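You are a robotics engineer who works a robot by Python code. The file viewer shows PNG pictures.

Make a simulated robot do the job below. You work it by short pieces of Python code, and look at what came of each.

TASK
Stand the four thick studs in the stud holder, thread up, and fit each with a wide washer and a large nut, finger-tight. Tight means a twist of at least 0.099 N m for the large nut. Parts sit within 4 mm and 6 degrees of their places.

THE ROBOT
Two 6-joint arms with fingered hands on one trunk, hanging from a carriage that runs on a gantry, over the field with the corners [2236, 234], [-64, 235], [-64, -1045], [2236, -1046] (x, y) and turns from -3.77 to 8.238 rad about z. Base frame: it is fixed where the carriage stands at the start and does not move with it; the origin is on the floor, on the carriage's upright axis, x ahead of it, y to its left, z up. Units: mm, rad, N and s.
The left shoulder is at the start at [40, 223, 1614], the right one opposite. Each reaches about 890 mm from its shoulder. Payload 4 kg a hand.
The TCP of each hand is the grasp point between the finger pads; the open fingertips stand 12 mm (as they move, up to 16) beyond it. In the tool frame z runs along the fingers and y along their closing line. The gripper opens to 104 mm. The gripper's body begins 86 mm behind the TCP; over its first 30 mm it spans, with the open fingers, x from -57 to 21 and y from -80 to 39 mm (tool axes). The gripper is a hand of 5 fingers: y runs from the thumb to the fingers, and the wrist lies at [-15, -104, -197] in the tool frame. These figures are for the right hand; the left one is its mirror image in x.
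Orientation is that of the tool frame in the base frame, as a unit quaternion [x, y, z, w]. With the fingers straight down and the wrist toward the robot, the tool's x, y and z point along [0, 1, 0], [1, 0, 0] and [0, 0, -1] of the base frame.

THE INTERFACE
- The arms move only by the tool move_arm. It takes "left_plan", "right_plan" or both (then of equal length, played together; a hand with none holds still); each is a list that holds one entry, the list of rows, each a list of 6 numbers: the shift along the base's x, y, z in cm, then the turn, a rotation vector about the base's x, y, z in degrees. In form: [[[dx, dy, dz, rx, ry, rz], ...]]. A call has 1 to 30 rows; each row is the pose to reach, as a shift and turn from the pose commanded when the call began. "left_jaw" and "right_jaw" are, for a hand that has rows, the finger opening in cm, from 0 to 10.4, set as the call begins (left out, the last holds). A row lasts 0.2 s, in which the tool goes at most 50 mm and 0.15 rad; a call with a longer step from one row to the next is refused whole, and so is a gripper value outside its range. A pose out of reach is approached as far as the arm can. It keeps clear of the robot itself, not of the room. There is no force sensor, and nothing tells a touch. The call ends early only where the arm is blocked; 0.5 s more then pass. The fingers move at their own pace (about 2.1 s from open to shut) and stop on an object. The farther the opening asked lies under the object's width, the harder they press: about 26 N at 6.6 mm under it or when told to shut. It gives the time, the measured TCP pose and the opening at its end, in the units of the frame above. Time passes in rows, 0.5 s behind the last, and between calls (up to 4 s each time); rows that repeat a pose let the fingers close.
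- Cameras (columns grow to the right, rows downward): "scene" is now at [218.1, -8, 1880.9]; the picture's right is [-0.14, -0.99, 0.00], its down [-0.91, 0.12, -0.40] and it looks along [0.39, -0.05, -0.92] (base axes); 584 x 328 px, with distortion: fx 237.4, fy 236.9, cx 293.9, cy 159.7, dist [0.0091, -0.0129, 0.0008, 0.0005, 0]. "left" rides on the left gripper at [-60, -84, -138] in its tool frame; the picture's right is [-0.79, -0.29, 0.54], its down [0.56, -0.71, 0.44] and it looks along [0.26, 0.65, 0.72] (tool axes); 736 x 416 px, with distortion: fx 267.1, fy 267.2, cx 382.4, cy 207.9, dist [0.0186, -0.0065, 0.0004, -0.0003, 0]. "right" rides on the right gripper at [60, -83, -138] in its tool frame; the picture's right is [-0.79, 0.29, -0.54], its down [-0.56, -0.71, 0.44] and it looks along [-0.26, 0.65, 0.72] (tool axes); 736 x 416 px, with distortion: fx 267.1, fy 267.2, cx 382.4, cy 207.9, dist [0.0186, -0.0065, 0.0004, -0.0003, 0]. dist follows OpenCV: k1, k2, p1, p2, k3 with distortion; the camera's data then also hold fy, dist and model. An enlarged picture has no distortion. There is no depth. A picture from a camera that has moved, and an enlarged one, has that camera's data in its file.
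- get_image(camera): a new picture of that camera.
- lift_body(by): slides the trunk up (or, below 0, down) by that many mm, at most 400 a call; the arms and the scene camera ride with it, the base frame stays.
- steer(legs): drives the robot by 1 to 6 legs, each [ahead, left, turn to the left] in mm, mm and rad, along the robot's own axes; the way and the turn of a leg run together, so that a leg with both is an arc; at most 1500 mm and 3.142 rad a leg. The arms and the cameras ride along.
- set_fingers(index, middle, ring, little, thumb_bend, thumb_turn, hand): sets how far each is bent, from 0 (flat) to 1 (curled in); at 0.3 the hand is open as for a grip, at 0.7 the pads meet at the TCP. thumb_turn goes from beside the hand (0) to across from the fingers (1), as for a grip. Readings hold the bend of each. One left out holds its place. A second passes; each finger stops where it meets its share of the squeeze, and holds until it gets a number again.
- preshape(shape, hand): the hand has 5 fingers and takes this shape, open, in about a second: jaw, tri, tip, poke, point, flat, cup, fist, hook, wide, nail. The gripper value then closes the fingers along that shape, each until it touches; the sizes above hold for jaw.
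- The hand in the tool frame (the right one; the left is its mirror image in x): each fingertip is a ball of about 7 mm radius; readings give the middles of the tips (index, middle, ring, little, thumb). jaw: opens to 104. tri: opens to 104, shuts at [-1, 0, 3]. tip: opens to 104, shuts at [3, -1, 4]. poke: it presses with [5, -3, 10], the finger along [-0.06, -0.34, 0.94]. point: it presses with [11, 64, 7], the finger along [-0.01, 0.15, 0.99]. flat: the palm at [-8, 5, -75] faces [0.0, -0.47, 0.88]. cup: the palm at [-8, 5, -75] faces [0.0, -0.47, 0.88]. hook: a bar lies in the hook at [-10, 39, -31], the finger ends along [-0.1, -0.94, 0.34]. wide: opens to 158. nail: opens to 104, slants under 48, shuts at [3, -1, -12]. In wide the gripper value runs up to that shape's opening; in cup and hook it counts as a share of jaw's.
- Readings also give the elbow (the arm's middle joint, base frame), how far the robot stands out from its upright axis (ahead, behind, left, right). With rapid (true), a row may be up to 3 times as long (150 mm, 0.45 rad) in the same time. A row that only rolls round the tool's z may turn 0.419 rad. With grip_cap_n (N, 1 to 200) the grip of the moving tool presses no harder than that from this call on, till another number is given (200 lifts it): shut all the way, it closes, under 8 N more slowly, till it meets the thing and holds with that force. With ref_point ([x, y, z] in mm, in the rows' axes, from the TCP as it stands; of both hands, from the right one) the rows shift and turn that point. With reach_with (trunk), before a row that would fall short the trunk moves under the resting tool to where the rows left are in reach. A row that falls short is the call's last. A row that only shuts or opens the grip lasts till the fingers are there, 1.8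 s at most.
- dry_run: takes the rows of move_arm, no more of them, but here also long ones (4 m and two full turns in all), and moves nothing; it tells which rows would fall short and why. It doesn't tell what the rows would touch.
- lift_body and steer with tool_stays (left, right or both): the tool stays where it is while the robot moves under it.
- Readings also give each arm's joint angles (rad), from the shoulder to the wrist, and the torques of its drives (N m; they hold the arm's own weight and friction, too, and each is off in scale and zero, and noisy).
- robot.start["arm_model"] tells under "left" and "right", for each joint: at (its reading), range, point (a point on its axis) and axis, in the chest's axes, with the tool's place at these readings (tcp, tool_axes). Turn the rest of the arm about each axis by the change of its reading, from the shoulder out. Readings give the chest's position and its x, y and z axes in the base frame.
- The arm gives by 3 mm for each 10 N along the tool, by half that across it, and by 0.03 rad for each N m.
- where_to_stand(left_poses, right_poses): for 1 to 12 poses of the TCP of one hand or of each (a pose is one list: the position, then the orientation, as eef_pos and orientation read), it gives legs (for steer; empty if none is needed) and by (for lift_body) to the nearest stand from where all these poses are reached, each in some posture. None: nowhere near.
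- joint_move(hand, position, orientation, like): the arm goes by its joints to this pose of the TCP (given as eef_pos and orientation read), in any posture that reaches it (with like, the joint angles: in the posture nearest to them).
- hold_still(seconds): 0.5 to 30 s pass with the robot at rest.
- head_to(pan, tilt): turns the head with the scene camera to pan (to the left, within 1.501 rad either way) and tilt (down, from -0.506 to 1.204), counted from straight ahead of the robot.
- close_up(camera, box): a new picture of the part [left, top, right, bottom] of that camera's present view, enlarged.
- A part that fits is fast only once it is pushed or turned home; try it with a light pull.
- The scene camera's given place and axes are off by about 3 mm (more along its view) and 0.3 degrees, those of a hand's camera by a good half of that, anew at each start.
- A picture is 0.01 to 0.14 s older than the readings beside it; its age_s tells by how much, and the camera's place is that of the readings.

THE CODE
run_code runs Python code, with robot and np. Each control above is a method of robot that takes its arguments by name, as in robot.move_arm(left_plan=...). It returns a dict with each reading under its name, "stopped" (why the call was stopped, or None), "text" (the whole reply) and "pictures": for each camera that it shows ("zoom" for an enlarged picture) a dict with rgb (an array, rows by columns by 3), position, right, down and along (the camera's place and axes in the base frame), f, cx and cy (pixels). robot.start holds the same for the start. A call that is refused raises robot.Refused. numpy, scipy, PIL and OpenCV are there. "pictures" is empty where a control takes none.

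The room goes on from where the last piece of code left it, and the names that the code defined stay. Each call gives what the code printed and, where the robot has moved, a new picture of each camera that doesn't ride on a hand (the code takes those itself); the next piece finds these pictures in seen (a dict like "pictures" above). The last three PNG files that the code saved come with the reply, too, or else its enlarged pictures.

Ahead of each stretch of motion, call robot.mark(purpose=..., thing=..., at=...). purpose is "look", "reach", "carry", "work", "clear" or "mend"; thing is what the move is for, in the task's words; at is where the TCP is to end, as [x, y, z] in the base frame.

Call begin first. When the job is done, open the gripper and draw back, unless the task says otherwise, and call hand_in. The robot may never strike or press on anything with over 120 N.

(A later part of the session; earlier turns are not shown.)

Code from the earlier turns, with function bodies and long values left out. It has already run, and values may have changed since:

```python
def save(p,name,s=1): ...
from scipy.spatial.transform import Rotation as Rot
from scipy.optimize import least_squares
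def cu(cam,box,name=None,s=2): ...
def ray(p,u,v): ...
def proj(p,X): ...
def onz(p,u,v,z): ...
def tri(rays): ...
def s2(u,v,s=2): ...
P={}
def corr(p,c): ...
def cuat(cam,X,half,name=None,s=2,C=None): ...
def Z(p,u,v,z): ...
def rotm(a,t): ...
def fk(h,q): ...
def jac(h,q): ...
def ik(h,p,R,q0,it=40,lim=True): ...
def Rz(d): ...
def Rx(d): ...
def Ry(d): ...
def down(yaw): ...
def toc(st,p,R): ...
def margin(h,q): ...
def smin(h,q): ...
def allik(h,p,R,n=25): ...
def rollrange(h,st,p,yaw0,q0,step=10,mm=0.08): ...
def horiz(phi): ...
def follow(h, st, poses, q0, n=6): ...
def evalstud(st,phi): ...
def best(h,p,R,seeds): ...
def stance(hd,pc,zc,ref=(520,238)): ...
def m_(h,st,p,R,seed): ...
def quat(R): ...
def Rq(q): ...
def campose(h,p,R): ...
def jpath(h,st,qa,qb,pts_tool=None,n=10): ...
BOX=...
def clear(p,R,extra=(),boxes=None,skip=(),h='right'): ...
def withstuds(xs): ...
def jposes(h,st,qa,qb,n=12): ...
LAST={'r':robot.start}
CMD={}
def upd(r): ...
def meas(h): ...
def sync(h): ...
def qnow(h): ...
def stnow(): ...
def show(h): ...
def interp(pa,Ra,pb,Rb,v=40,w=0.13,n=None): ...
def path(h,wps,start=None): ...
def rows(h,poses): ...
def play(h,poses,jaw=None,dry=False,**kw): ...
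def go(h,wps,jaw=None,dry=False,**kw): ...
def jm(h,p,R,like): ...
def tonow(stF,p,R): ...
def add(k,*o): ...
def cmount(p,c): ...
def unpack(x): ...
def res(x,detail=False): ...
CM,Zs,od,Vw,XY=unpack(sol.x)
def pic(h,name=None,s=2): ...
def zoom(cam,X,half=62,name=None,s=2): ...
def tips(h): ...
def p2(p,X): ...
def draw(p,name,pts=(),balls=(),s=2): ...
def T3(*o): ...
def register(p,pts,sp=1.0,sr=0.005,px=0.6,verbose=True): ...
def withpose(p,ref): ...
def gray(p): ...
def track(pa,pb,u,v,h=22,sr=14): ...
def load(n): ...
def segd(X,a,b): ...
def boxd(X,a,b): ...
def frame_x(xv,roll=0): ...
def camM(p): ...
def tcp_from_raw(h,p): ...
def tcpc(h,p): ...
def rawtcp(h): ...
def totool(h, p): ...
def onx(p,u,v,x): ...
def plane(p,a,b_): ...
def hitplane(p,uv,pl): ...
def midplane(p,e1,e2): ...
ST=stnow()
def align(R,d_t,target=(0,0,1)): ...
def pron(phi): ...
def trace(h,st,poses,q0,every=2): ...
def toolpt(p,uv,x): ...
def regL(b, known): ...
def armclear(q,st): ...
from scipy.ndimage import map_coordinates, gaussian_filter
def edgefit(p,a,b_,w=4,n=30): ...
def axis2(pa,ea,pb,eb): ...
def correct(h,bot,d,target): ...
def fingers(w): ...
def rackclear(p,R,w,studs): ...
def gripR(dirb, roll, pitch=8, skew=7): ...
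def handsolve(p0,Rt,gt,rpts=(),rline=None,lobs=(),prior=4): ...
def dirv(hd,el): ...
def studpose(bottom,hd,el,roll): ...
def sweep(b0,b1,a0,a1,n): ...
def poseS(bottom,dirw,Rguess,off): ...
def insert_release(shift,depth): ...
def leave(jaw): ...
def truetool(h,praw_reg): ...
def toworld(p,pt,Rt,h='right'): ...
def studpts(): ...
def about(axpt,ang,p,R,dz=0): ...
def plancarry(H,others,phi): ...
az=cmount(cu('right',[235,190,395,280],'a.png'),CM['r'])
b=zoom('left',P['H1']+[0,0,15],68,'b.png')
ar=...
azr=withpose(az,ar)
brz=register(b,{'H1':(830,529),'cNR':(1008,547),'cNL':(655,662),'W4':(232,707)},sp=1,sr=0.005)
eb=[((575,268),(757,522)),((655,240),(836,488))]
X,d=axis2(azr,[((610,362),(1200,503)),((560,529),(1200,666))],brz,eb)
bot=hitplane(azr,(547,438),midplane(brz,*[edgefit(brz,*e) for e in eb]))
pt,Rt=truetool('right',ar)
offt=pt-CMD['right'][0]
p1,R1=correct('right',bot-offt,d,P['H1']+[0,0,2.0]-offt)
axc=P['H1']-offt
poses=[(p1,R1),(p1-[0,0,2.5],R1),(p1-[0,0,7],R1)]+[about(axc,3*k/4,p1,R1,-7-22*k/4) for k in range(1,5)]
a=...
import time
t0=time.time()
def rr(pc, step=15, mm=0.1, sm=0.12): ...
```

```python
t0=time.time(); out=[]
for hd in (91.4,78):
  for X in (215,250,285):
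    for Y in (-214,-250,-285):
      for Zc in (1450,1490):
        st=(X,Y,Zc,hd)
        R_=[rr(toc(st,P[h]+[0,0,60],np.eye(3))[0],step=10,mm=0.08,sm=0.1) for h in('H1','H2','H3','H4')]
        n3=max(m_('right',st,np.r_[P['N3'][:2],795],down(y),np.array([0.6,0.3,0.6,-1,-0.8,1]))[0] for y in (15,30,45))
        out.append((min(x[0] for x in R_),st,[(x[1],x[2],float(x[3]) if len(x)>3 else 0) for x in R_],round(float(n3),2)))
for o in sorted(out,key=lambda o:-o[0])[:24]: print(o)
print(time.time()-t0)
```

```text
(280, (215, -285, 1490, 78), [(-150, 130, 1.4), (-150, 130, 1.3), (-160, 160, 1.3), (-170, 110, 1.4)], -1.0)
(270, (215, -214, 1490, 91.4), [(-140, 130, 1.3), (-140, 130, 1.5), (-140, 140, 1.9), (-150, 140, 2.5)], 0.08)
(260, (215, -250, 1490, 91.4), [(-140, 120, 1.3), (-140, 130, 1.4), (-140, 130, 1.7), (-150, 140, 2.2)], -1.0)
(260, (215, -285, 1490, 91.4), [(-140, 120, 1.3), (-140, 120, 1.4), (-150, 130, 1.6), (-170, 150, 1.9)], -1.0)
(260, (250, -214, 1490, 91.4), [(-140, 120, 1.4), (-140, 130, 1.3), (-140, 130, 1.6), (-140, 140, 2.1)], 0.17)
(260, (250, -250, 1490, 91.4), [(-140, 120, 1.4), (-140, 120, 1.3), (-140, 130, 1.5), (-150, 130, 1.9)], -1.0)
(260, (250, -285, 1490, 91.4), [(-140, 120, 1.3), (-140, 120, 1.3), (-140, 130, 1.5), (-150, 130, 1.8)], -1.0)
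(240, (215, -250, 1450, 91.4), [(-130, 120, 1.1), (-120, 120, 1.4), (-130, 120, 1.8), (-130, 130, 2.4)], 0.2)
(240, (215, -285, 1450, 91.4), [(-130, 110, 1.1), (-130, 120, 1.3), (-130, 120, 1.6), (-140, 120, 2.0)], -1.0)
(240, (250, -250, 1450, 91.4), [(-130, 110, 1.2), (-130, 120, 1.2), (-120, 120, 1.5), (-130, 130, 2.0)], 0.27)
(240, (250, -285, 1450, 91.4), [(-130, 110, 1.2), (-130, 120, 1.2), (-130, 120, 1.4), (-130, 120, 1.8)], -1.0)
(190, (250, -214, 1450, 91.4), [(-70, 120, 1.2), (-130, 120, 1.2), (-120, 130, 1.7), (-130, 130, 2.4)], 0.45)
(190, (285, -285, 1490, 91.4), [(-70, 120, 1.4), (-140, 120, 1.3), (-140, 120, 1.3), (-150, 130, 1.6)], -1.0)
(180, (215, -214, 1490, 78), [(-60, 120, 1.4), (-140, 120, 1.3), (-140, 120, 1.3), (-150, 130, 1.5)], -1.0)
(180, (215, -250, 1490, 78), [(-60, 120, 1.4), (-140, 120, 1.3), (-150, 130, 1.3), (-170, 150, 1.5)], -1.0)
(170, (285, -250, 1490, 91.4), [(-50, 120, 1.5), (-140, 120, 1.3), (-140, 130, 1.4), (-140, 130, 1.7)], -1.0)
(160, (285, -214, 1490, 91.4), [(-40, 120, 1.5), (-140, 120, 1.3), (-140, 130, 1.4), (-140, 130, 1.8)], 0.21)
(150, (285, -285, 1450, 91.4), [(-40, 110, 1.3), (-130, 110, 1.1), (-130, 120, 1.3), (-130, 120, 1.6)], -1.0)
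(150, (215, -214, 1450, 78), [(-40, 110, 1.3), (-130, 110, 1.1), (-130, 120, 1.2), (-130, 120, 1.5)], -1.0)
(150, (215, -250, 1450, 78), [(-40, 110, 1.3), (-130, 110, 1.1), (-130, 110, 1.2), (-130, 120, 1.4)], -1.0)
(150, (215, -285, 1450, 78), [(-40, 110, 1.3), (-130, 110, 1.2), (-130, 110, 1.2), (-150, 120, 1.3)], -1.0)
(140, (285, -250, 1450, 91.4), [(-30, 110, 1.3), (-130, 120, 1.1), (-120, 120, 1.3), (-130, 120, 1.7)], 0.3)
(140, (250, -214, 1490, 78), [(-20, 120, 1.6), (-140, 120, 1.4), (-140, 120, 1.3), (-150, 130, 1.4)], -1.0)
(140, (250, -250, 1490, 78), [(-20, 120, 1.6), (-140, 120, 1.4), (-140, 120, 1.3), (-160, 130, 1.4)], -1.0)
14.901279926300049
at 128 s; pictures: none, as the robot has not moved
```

```python
def bestm(st,p,R):
    o=[m_('right',st,p,R,np.array(sd)) for sd in ([0.3,0.3,1.3,1.0,-1.3,-1.0],[0.3,0.3,1.3,0,-0.5,0],[0.3,0.3,1.3,-1.5,-1.0,1.5])]
    o=[x for x in o if x[1][4]<0] or o
    return max(o,key=lambda x:x[0])
for Zc in (1397,1420):
  st=(247,-212,Zc,91.4); print(st)
  for k in('H1','H2','H3','H4'):
    print(k,[(y,round(float(bestm(st,P[k]+[0,0,58],down(y))[0]),2)) for y in (20,40,55,70,90,110,130,150,170)])
  for k in('W1','W2','W3','W4'):
    print(k,[(y,round(float(bestm(st,P[k]-[0,0,4],down(y))[0]),2)) for y in (-7,20,40,55,70,90,110,130,150,170)])
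```

```text
(247, -212, 1397, 91.4)
H1 [(20, 0.02), (40, 0.07), (55, 0.14), (70, 0.25), (90, 0.23), (110, 0.22), (130, 0.23), (150, 0.26), (170, 0.32)]
H2 [(20, 0.28), (40, 0.37), (55, 0.33), (70, 0.3), (90, 0.28), (110, 0.29), (130, 0.3), (150, 0.34), (170, 0.41)]
H3 [(20, 0.43), (40, 0.38), (55, 0.36), (70, 0.34), (90, 0.25), (110, 0.19), (130, 0.15), (150, 0.18), (170, 0.33)]
H4 [(20, 0.45), (40, 0.42), (55, 0.31), (70, 0.19), (90, 0.01), (110, -1.0), (130, -1.0), (150, 0.11), (170, 0.29)]
W1 [(-7, 0.12), (20, 0.11), (40, 0.13), (55, 0.15), (70, 0.18), (90, 0.23), (110, 0.31), (130, 0.39), (150, 0.44), (170, 0.45)]
W2 [(-7, 0.33), (20, 0.34), (40, 0.37), (55, 0.41), (70, 0.45), (90, 0.52), (110, 0.6), (130, 0.6), (150, 0.42), (170, -1.0)]
W3 [(-7, -1.0), (20, 0.36), (40, 0.5), (55, 0.55), (70, 0.63), (90, 0.52), (110, 0.37), (130, -1.0), (150, -1.0), (170, -1.0)]
W4 [(-7, 0.42), (20, 0.46), (40, 0.51), (55, 0.57), (70, 0.64), (90, 0.76), (110, 0.67), (130, 0.66), (150, 0.71), (170, 0.6)]
(247, -212, 1420, 91.4)
H1 [(20, 0.05), (40, 0.1), (55, 0.17), (70, 0.27), (90, 0.31), (110, 0.29), (130, 0.3), (150, 0.33), (170, 0.39)]
H2 [(20, 0.29), (40, 0.37), (55, 0.41), (70, 0.38), (90, 0.36), (110, 0.35), (130, 0.36), (150, 0.41), (170, 0.48)]
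H3 [(20, 0.5), (40, 0.46), (55, 0.44), (70, 0.38), (90, 0.32), (110, 0.28), (130, 0.3), (150, 0.36), (170, 0.45)]
H4 [(20, 0.53), (40, 0.46), (55, 0.37), (70, 0.29), (90, 0.2), (110, 0.16), (130, 0.08), (150, 0.27), (170, 0.41)]
W1 [(-7, -1.0), (20, 0.13), (40, 0.14), (55, 0.17), (70, 0.19), (90, 0.24), (110, 0.32), (130, 0.39), (150, 0.44), (170, 0.39)]
W2 [(-7, 0.12), (20, 0.35), (40, 0.38), (55, 0.41), (70, 0.45), (90, 0.52), (110, 0.59), (130, 0.51), (150, 0.27), (170, -1.0)]
W3 [(-7, -1.0), (20, 0.16), (40, 0.37), (55, 0.43), (70, 0.51), (90, 0.41), (110, 0.2), (130, -1.0), (150, -1.0), (170, -1.0)]
W4 [(-7, 0.42), (20, 0.45), (40, 0.51), (55, 0.56), (70, 0.63), (90, 0.72), (110, 0.64), (130, 0.64), (150, 0.67), (170, 0.62)]
at 128 s; pictures: none, as the robot has not moved
```

```python
ALL=[703,642.7,582.6,522.5]
def withstuds(xs):
    b=dict(BOX); b['rack']=([445,198,790],[595,266,818]); b['holder']=([497,32,790],[728,73,834.5])
    for x in xs: b['stud%d'%x]=([x-5,47.7,830],[x+5,57.7,905])
    return b
BX=withstuds(ALL)
lv,pl=leave(20); R0=CMD['right'][1]
pW=np.array([626.1-80,173.3,826]); RW=down(0); pW=pW-RW@np.array([3.4,-0.5,0])
rv=Rot.from_matrix(RW@R0.T).as_rotvec(); print(np.degrees(np.linalg.norm(rv)),rv)
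best_=[]
for f in (0.35,0.5,0.65):
  for pv in ([490,50,940],[500,80,945],[480,90,930],[490,110,920]):
   for ex in ([0,0,0],[0.3,0,0],[-0.3,0,0],[0,0.3,0],[0,-0.3,0]):
    Rv=Rot.from_rotvec(ex).as_matrix()@Rot.from_rotvec(rv*f).as_matrix()@R0
    poses=path('right',lv+[(np.array(pv,float),Rv,dict(w=0.145)),(pW,RW,dict(w=0.145))])
    t=trace('right',ST,poses,qnow('right'),0)
    if t[0]<0: continue
    cl=min(clear(p,R,boxes=BX,skip=('table',)) for p,R in poses[3:-2])
    ct=min(clear(p,R,boxes={'table':BOX['table']}) for p,R in poses[:-2])
    best_.append((len(poses),t[:3],cl[:2],ct[0],f,pv,ex,poses))
best_.sort(key=lambda x:(x[2][0]<15,x[1][2]>0.3,x[0],-x[2][0]))
for x in best_[:8]: print(x[:7])
```

```text
138.58671211806958 [ 0.32  1.7  -1.7 ]
(20, (0.12, np.float64(0.356), np.float64(0.15)), (22.5, 'stud522'), 8.6, 0.35, [490, 50, 940], [0, 0, 0])
(20, (0.08, np.float64(0.356), np.float64(0.17)), (20.0, 'stud522'), 8.6, 0.65, [480, 90, 930], [0, 0, 0])
(20, (0.08, np.float64(0.349), np.float64(0.17)), (19.9, 'stud522'), 8.6, 0.65, [490, 50, 940], [0, 0, 0])
(20, (0.12, np.float64(0.356), np.float64(0.15)), (18.1, 'stud522'), 8.6, 0.35, [480, 90, 930], [0, 0, 0])
(20, (0.12, np.float64(0.351), np.float64(0.16)), (16.5, 'stud522'), 8.6, 0.65, [500, 80, 945], [0, 0, 0])
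(21, (0.1, np.float64(0.316), np.float64(0.13)), (24.3, 'stud522'), 8.6, 0.5, [490, 50, 940], [-0.3, 0, 0])
(21, (0.12, np.float64(0.356), np.float64(0.17)), (24.3, 'stud522'), 8.6, 0.5, [490, 50, 940], [0, -0.3, 0])
(21, (0.04, np.float64(0.345), np.float64(0.13)), (24.1, 'stud522'), 8.6, 0.65, [490, 50, 940], [-0.3, 0, 0])
at 128 s; pictures: none, as the robot has not moved
```

```python
poses=best_[0][7]
robot.mark(purpose='clear',thing='thick stud in the stud holder',at=poses[2][0].round().tolist())
r=play('right',poses[:3],jaw=19)
robot.mark(purpose='reach',thing='wide washer',at=[626,170,800])
r=play('right',poses[3:],jaw=34)
h0=stnow()
r=upd(robot.steer(legs=[[0,-80,0]])); print(r['stopped'],r['robot x, y, heading'])
ST=stnow(); print(h0,ST)
for h in('left','right'):
    p,R=CMD[h]; A_=Rz(ST[3]-h0[3]); CMD[h]=(np.array(ST[:3])+A_@(p-np.array(h0[:3])),A_@R); show(h)
print(r['right_fingertips'])
a=pic('right','a.png'); b=pic('left','b.png')
```

```text
t=130.3 right p=[506.4  36.1 878.3] w=19.1 q=[-0.74  0.33  1.43 -2.73 -0.96  1.86] err=[ 0.19  1.22 -1.4 ] rot=[-0.23 -0.07 -0.47]
t=134.1 right p=[546.2 170.7 825.4] w=33.5 q=[-0.04  0.02  1.49 -0.63 -1.49  1.67] err=[-0.4  0.8 -0.6] rot=[ 0.   -0.32 -0.24]
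None [245.7, -210.5, 1.594]
(166.6, -213.8, 1397.2, np.float64(91.37524719635515)) (246.0, -210.8, 1397.3, np.float64(91.37524719635515))
t=135.4 left p=[282.5  65.8 994.7] w=103.9 q=[-0.49 -0.17  2.03  1.65 -1.31 -1.66] err=[-0.6 -0.3 -0.1] rot=[-0.08  0.05 -0.03]
t=135.4 right p=[623.9 173.  825.2] w=33.5 q=[-0.04  0.02  1.49 -0.63 -1.49  1.66] err=[-2.1  0.1 -0.9] rot=[-0.08 -0.24 -0.16]
[[8.2, 23.2, -11.4], [-9.8, -3.8, -46.6], [-26.2, -6.5, -55.4], [-41.8, -10.5, -63.1], [-0.6, -25.7, -13.3]]
at 135 s; pictures: scene, a.png, b.png
```

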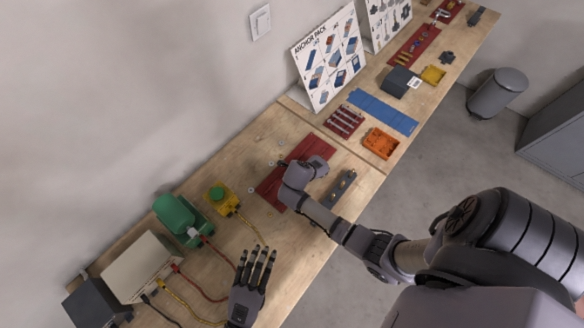

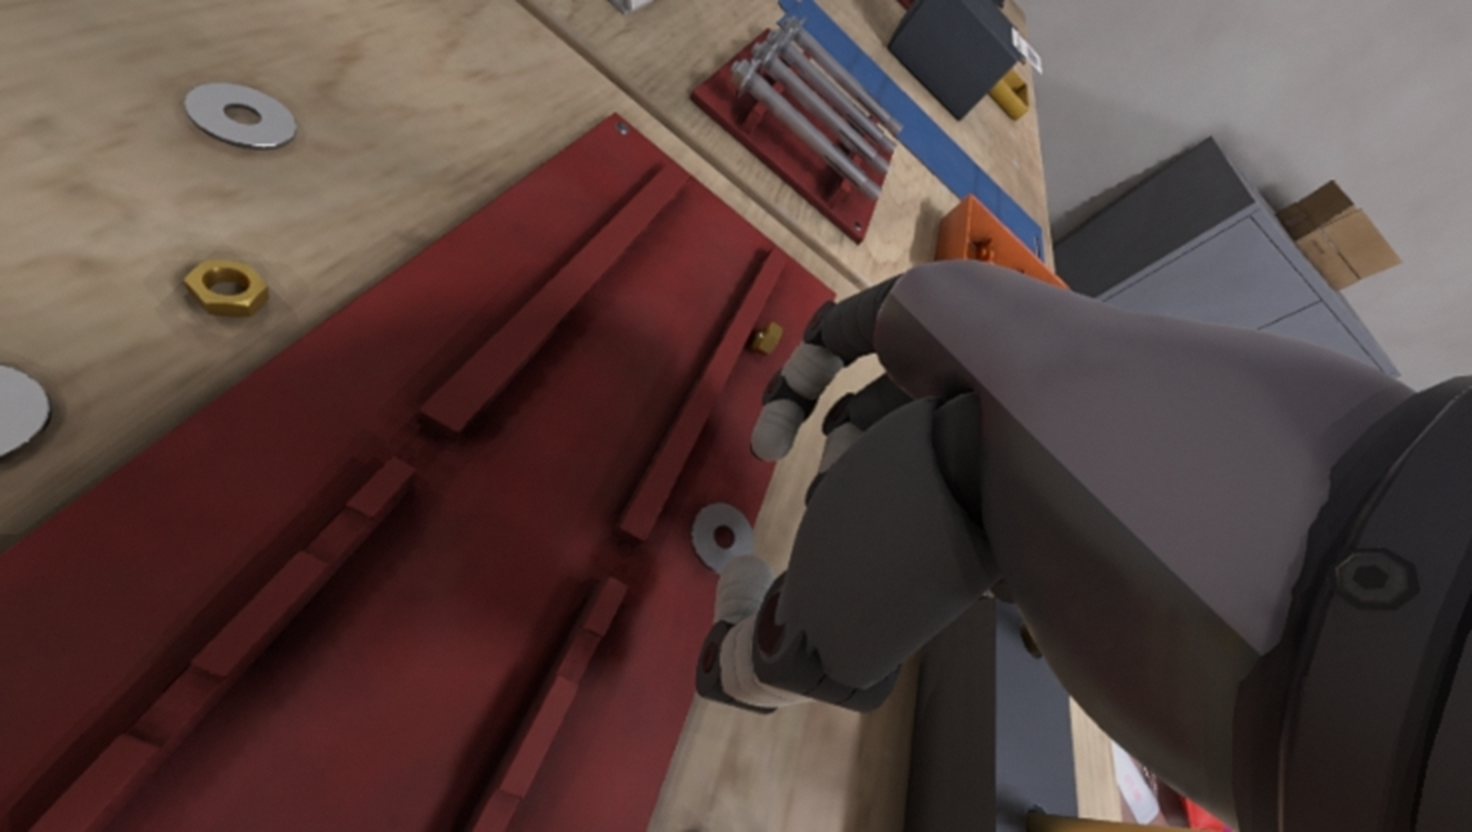

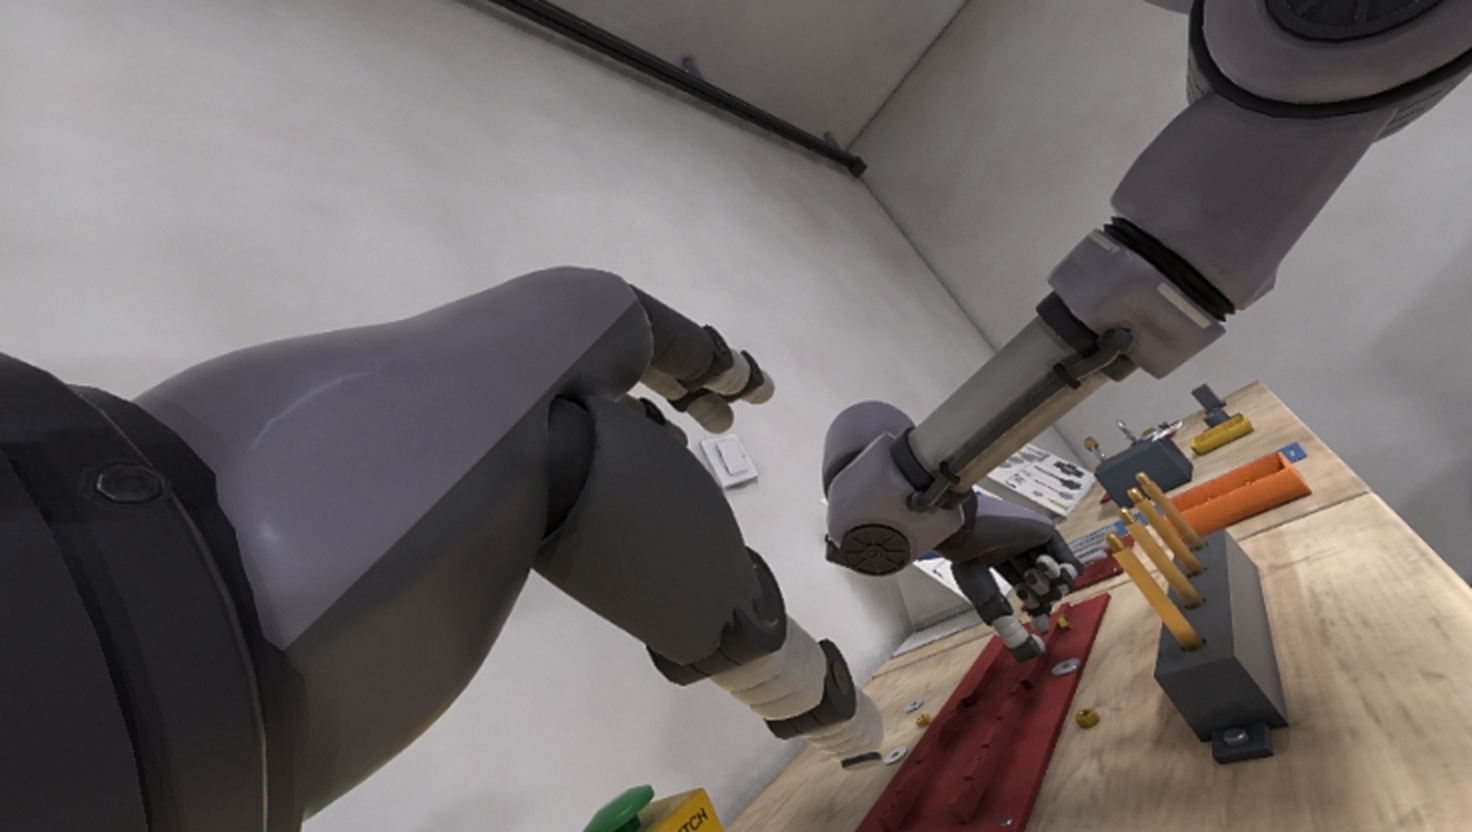

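```python
ar=register(a,{'W3':(240,114),'N3':(228,281),'rivF':(622,128),'pFL':(617,114),'W4':(724,537),'N4':(767,338)},sp=3,sr=0.008)
pt,Rt=truetool('right',ar); print(pt-CMD['right'][0], np.degrees(Rot.from_matrix(Rt@CMD['right'][1].T).as_rotvec()))
box_w=[315,205,437,274+25]
box_w=[290,205,450,295]
az=cmount(cu('right',box_w,'a.png'),CM['r']); azr=withpose(az,ar)
b=zoom('left',P['W4']+[0,0,15],62,'b.png')
print(Rt.T@(P['W4']-pt))
```

```text
reg [-0.86  1.29 -0.94 -0.32  0.02 -0.1 ] res px [ 1.7 -0.2 -1.1  0.4  0.1  0.1 -1.2 -0.6  0.3 -0.2  0.2  0.4]
[-2.8   0.46 -0.88] [-0.3  -0.17 -0.14]
[ 0.09  2.82 19.03]
at 135 s; pictures: a.png, b.png
```

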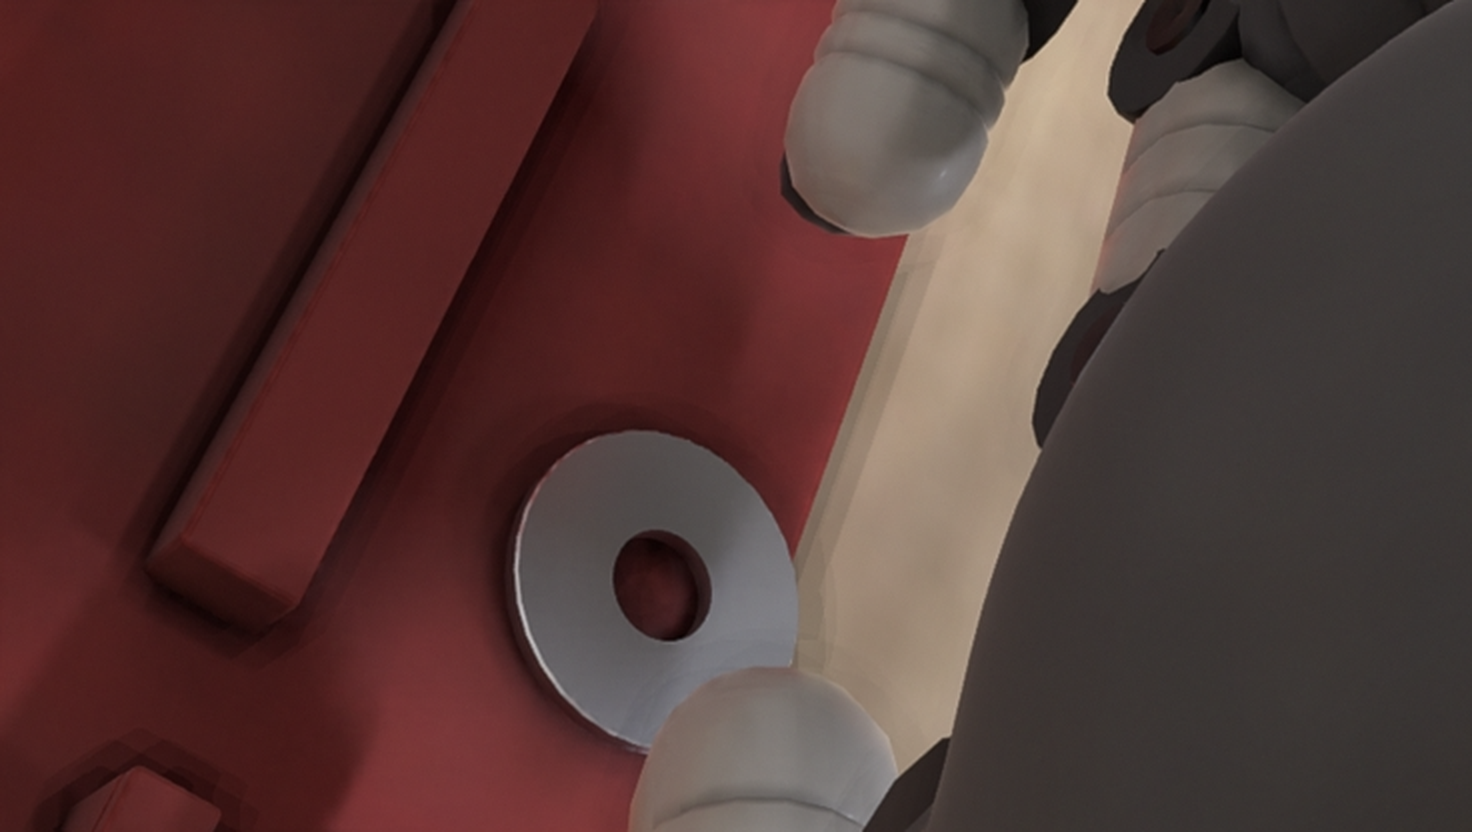

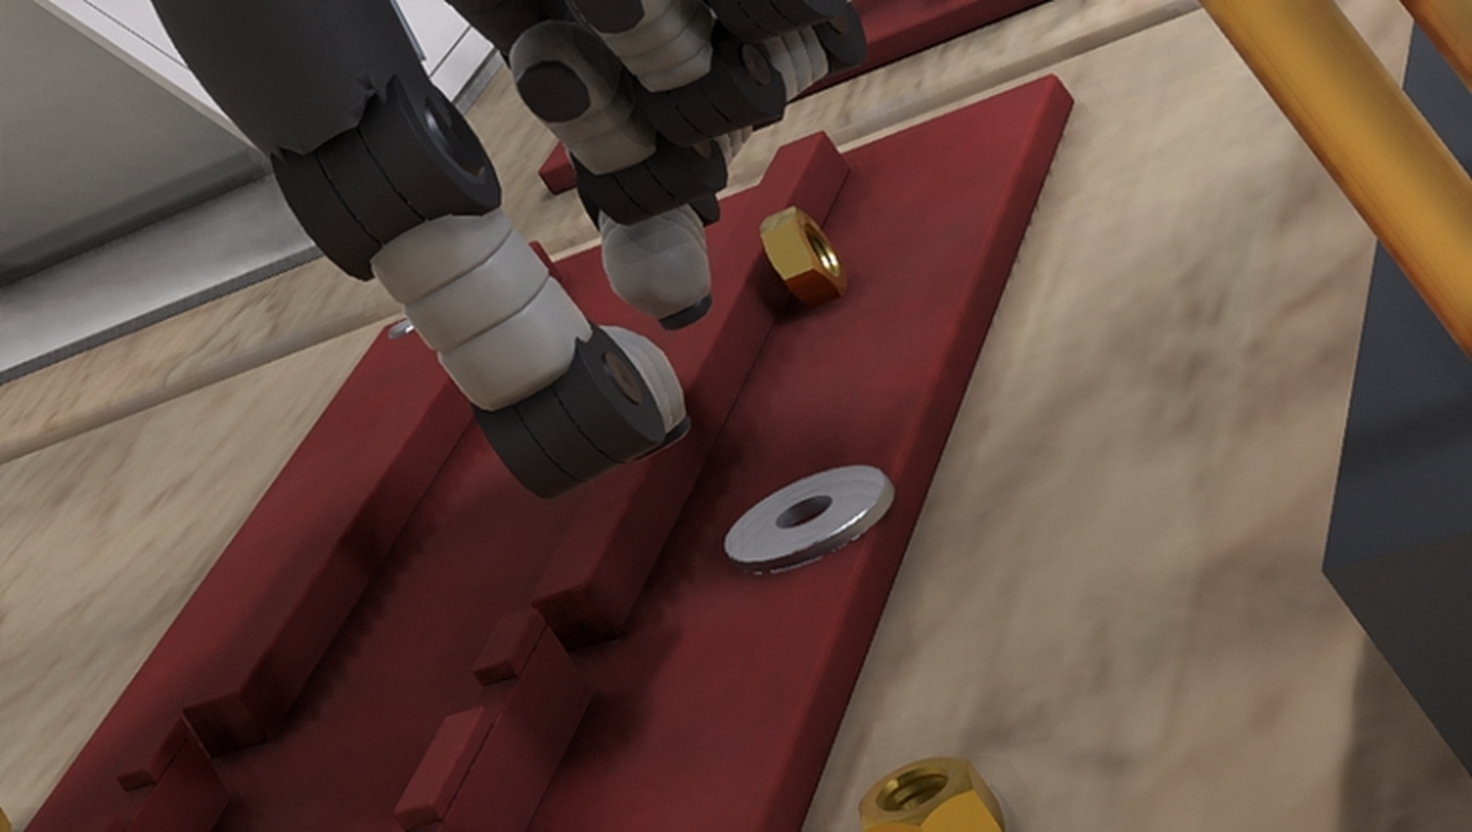

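```python
def circ(X,n,r,th):
    n=np.array(n,float); n/=np.linalg.norm(n); u=np.cross(n,[0,1,0] if abs(n[1])<0.9 else [1,0,0]); u/=np.linalg.norm(u); v=np.cross(n,u)
    return np.array(X)+r*(np.cos(th)[:,None]*u+np.sin(th)[:,None]*v)
def ringfit(p,X0,n0,radii,name=None,w=(7,3,2),tilt=0.02,mask=None,zprior=None,minG=4):
    # fit concentric circles (centre and normal) to the strongest edges near their projection
    im=gaussian_filter(p['rgb'].astype(float),(0.7,0.7,0)); th=np.linspace(0,2*np.pi,72,endpoint=False)
    n0=np.array(n0,float); x=np.r_[X0,0,0]; e1=np.cross(n0,[0,1,0] if abs(n0[1])<0.9 else [1,0,0]); e1/=np.linalg.norm(e1); e2=np.cross(n0,e1)
    nn=lambda x:n0+x[3]*e1+x[4]*e2
    for ww in w:
        obs=[]
        for r in radii:
            uv=proj(p,circ(x[:3],nn(x),r,th)); t=np.roll(uv,-1,0)-np.roll(uv,1,0); t/=np.linalg.norm(t,axis=1)[:,None]; N=np.c_[-t[:,1],t[:,0]]
            ss=np.arange(-ww,ww+.01,0.2)
            for i in range(len(th)):
                xy=uv[i]+ss[:,None]*N[i]
                if xy.min()<2 or xy[:,0].max()>im.shape[1]-3 or xy[:,1].max()>im.shape[0]-3: continue
                if mask and mask(*(uv[i]*2+0.5)): continue
                pr=np.stack([map_coordinates(im[:,:,k],[xy[:,1],xy[:,0]],order=1,mode='nearest') for k in range(3)],1)
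                g=gaussian_filter(np.linalg.norm(np.gradient(pr,axis=0),axis=1)*5,2); j=g.argmax()
                if g[j]>minG and 0<j<len(ss)-1: obs.append((r,th[i],xy[j],N[i]))
        def f(x):
            o=[]
            for r in radii:
                ob=[q for q in obs if q[0]==r]
                if ob: o+=list(np.sum((proj(p,circ(x[:3],nn(x),r,np.array([q[1] for q in ob])))-np.array([q[2] for q in ob]))*np.array([q[3] for q in ob]),1))
            return np.r_[o,x[3:]/tilt*0.3,[] if zprior is None else [(x[2]-zprior)*5]*20]
        s=least_squares(f,x,loss='cauchy',f_scale=0.5); x=s.x
    if name: draw(p,name,pts=[q for r in radii for q in circ(x[:3],nn(x),r,th[::2])])
    n=nn(x); print('ring',x[:3],n/np.linalg.norm(n),'n',len(obs),'med res',np.median(np.abs(s.fun)).round(2))
    return x[:3],n/np.linalg.norm(n)
X0=Z(azr,662,585,805.3)
Xw,nw=ringfit(azr,X0,[0,0,1],(11.8,4.2),'d.png',mask=lambda u,v:v>660 and u>630)
print(X0, Rt.T@(Xw-pt))
br=register(b,{'W4':(805,511),'pFR':(1053,74),'N2':(915,784),'N4':(803,256)},sp=1.5,sr=0.006)
ft=np.array(LAST['r']['right_fingertips'])
draw(br,'e.png',balls=[(pt+Rt@ft[0],7),(pt+Rt@ft[4],7)],pts=[pt+Rt@(ft[0]+[dx,-4.3,8]) for dx in(-3.5,0,3.5)]+[Xw])
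print('index nail',Rt.T@(onx(br,690,318,(pt+Rt@(ft[0]+[0,-4.3,8]))[0])-pt), 'ball',Rt.T@(T3((br,656,262),(azr,886,140))[0]-pt))
```

```text
ring [624.8  174.14 808.14] [-0.01  0.02  1.  ] n 123 med res 0.24
[626.4  172.93 805.3 ] [ 0.87  1.55 17.08]
reg [-1.62 -1.52 -1.44  0.57  0.1  -0.07] res px [-0.1 -0.3  0.7  0.8  0.4  0.4 -1.  -1. ]
index nail [ 5.18 18.91 -4.24] ball [  7.77  25.41 -10.86]
at 135 s; pictures: d.png, e.png
```

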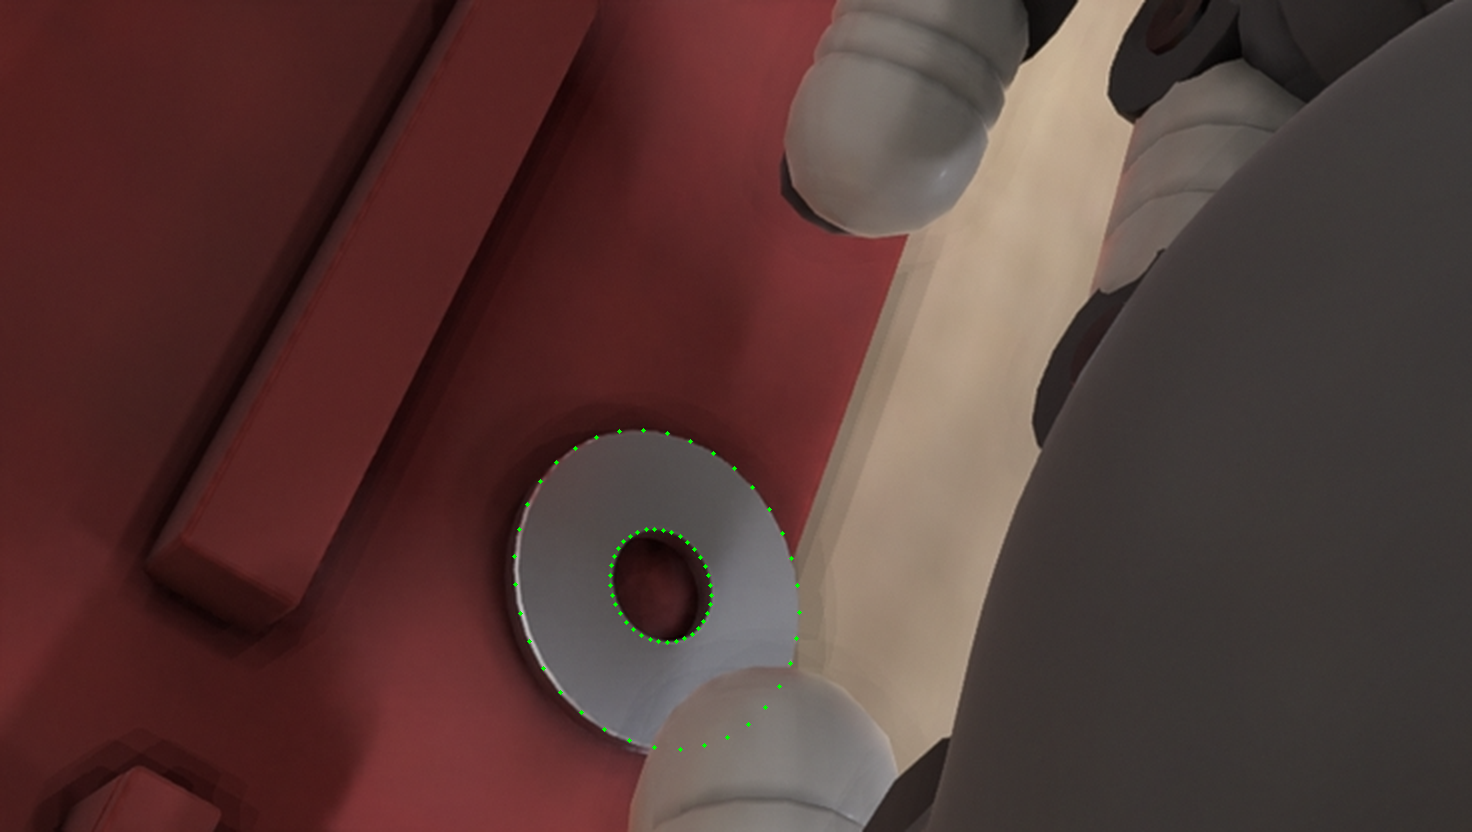

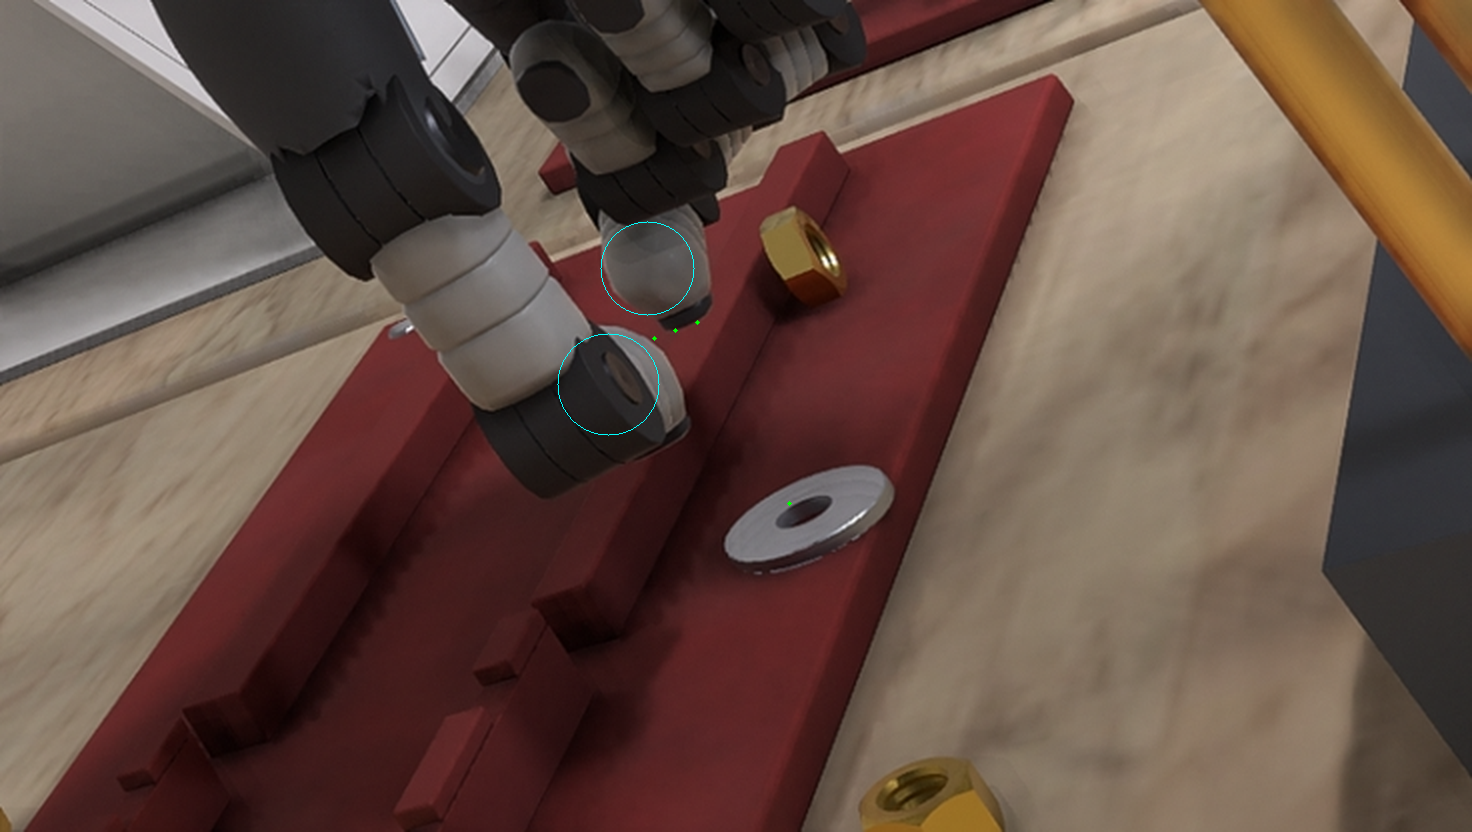

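```python
Xw,nw=ringfit(azr,X0,[0,0,1],(12,4.2),mask=lambda u,v:v>660 and u>630); print(Rt.T@(Xw-pt))
b2=withpose(cmount(cu('left',[round(v) for v in (proj(pic('left'),pt+[0,0,5])[0][0]-22,proj(pic('left'),pt+[0,0,5])[0][1]-12.4,proj(pic('left'),pt+[0,0,5])[0][0]+22,proj(pic('left'),pt+[0,0,5])[0][1]+12.4)],'b.png'),CM['l']),br)
for uv,y in (((690,320),20.5),((655,452),-21)):
    X=onx(br,*uv,pt[0]+y); print(X,Rt.T@(X-pt))
print(Z(br,805,511,805.3))
```

```text
ring [625.83 173.37 806.34] [0.01 0.01 1.  ] n 127 med res 0.21
[ 0.11  2.58 18.88]
[643.7  179.46 828.77] [ 6.12 20.5  -3.52]
[602.2  175.25 827.09] [  1.83 -21.    -1.95]
[628.42 174.48 805.3 ]
at 135 s; pictures: b.png
```

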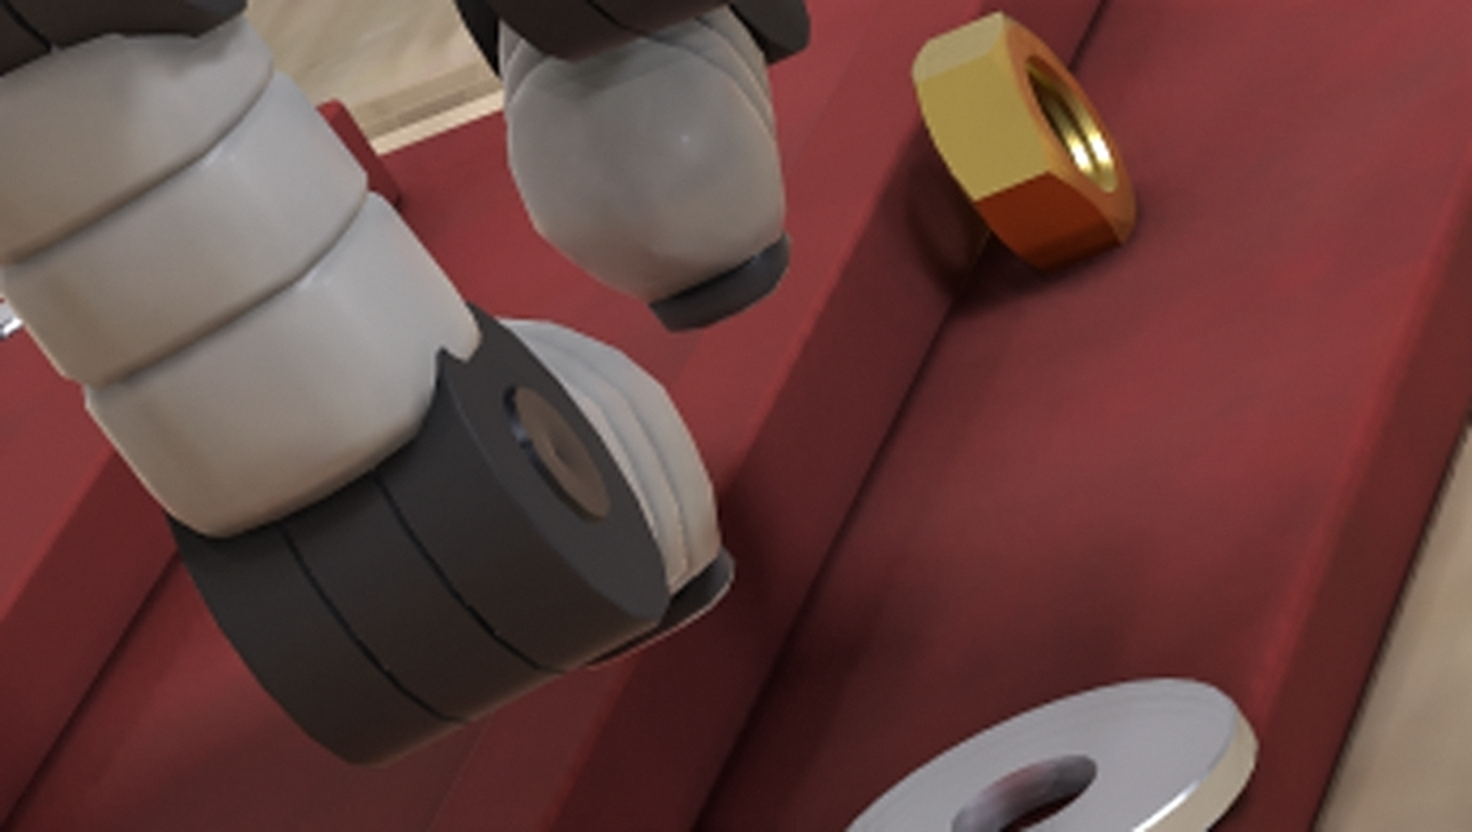

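```python
for uv,y in (((735,310),20.5),((660,635),-21)):
    X=onx(b2,*uv,pt[0]+y); print(X,Rt.T@(X-pt))
print(onx(b2,1025,790,625.8))
```

```text
[643.7  179.57 828.35] [ 6.24 20.49 -3.1 ]
[602.2  174.15 827.13] [  0.73 -21.    -1.98]
[625.8  173.24 806.44]
at 135 s; pictures: none, as the robot has not moved
```

```python
WP=np.array([3.5,-0.3,0])
p0,R0=CMD['right']; lat=Rt@np.array([-3.4,2.9,0]); lat[2]=0
r=go('right',[(p0+lat-[0,0,13],None,dict(n=1)),(p0+lat-[0,0,21],None,dict(n=1)),(p0+lat-[0,0,24.4],None,dict(n=1))])
print(r['right_fingertips'],r['right_joint torques'])
az=cmount(cu('right',box_w,'a.png'),CM['r']); b=zoom('left',P['W4']+[0,0,5],40,'b.png')
```

```text
t=136.5 right p=[628.5 169.8 800.9] w=33.5 q=[-0.04  0.03  1.41 -0.62 -1.42  1.71] err=[-0.39  0.31 -0.8 ] rot=[-0.08 -0.24 -0.16]
[[8.2, 23.2, -11.4], [-9.8, -3.8, -46.6], [-26.2, -6.5, -55.4], [-41.8, -10.5, -63.1], [-0.6, -25.7, -13.3]] [6.04, 0.71, 0.19, 6.65, -1.51, -0.02, 0.0]
at 136 s; pictures: scene, a.png, b.png
```

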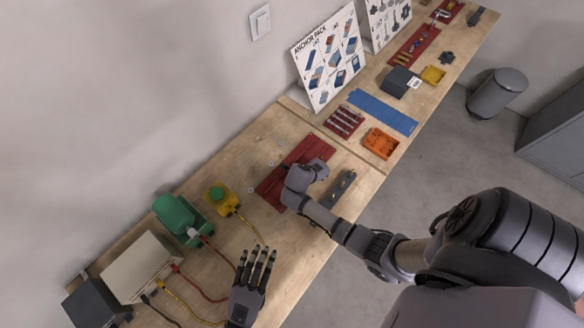

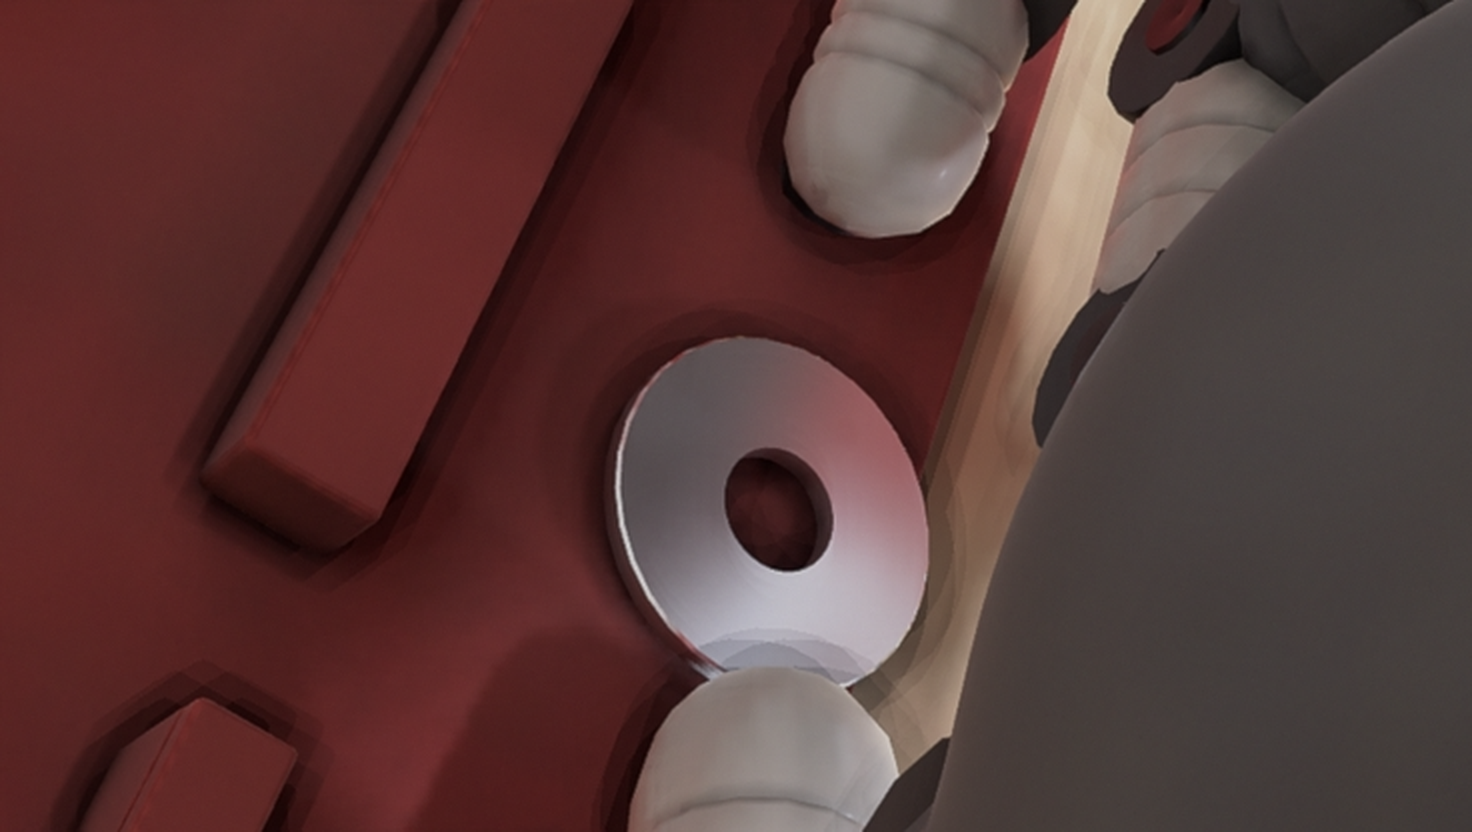

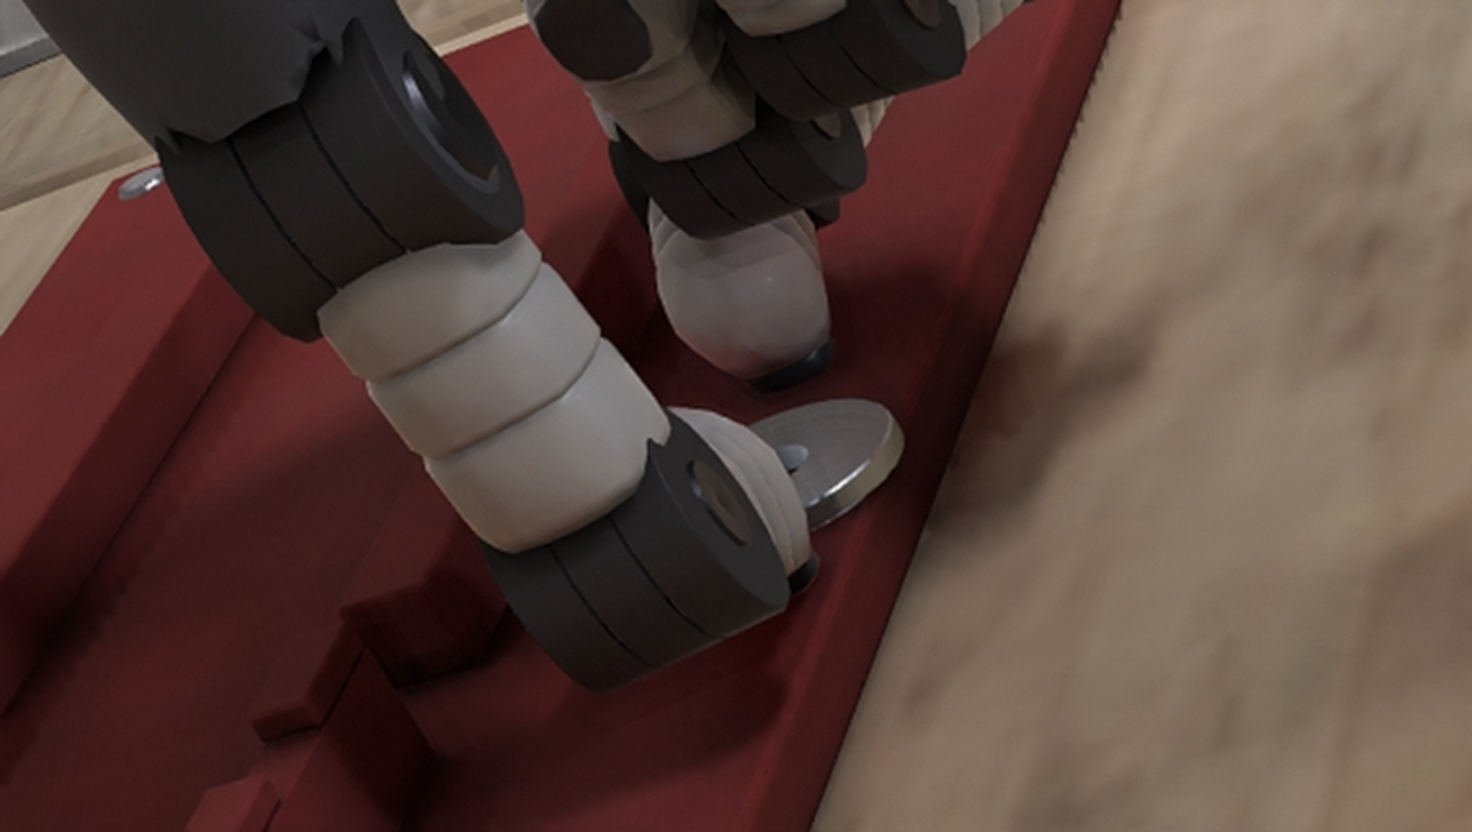

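```python
gt=totool('right',az)
Xt,nt=ringfit(gt,Z(gt,778,510,-5),[0,0,-1],(12,4.2),'d.png',mask=lambda u,v:v>655 and u>680)
```

```text
ring [ 3.54 -1.33 -5.14] [-0.    0.01 -1.  ] n 123 med res 0.18
at 136 s; pictures: d.png
```

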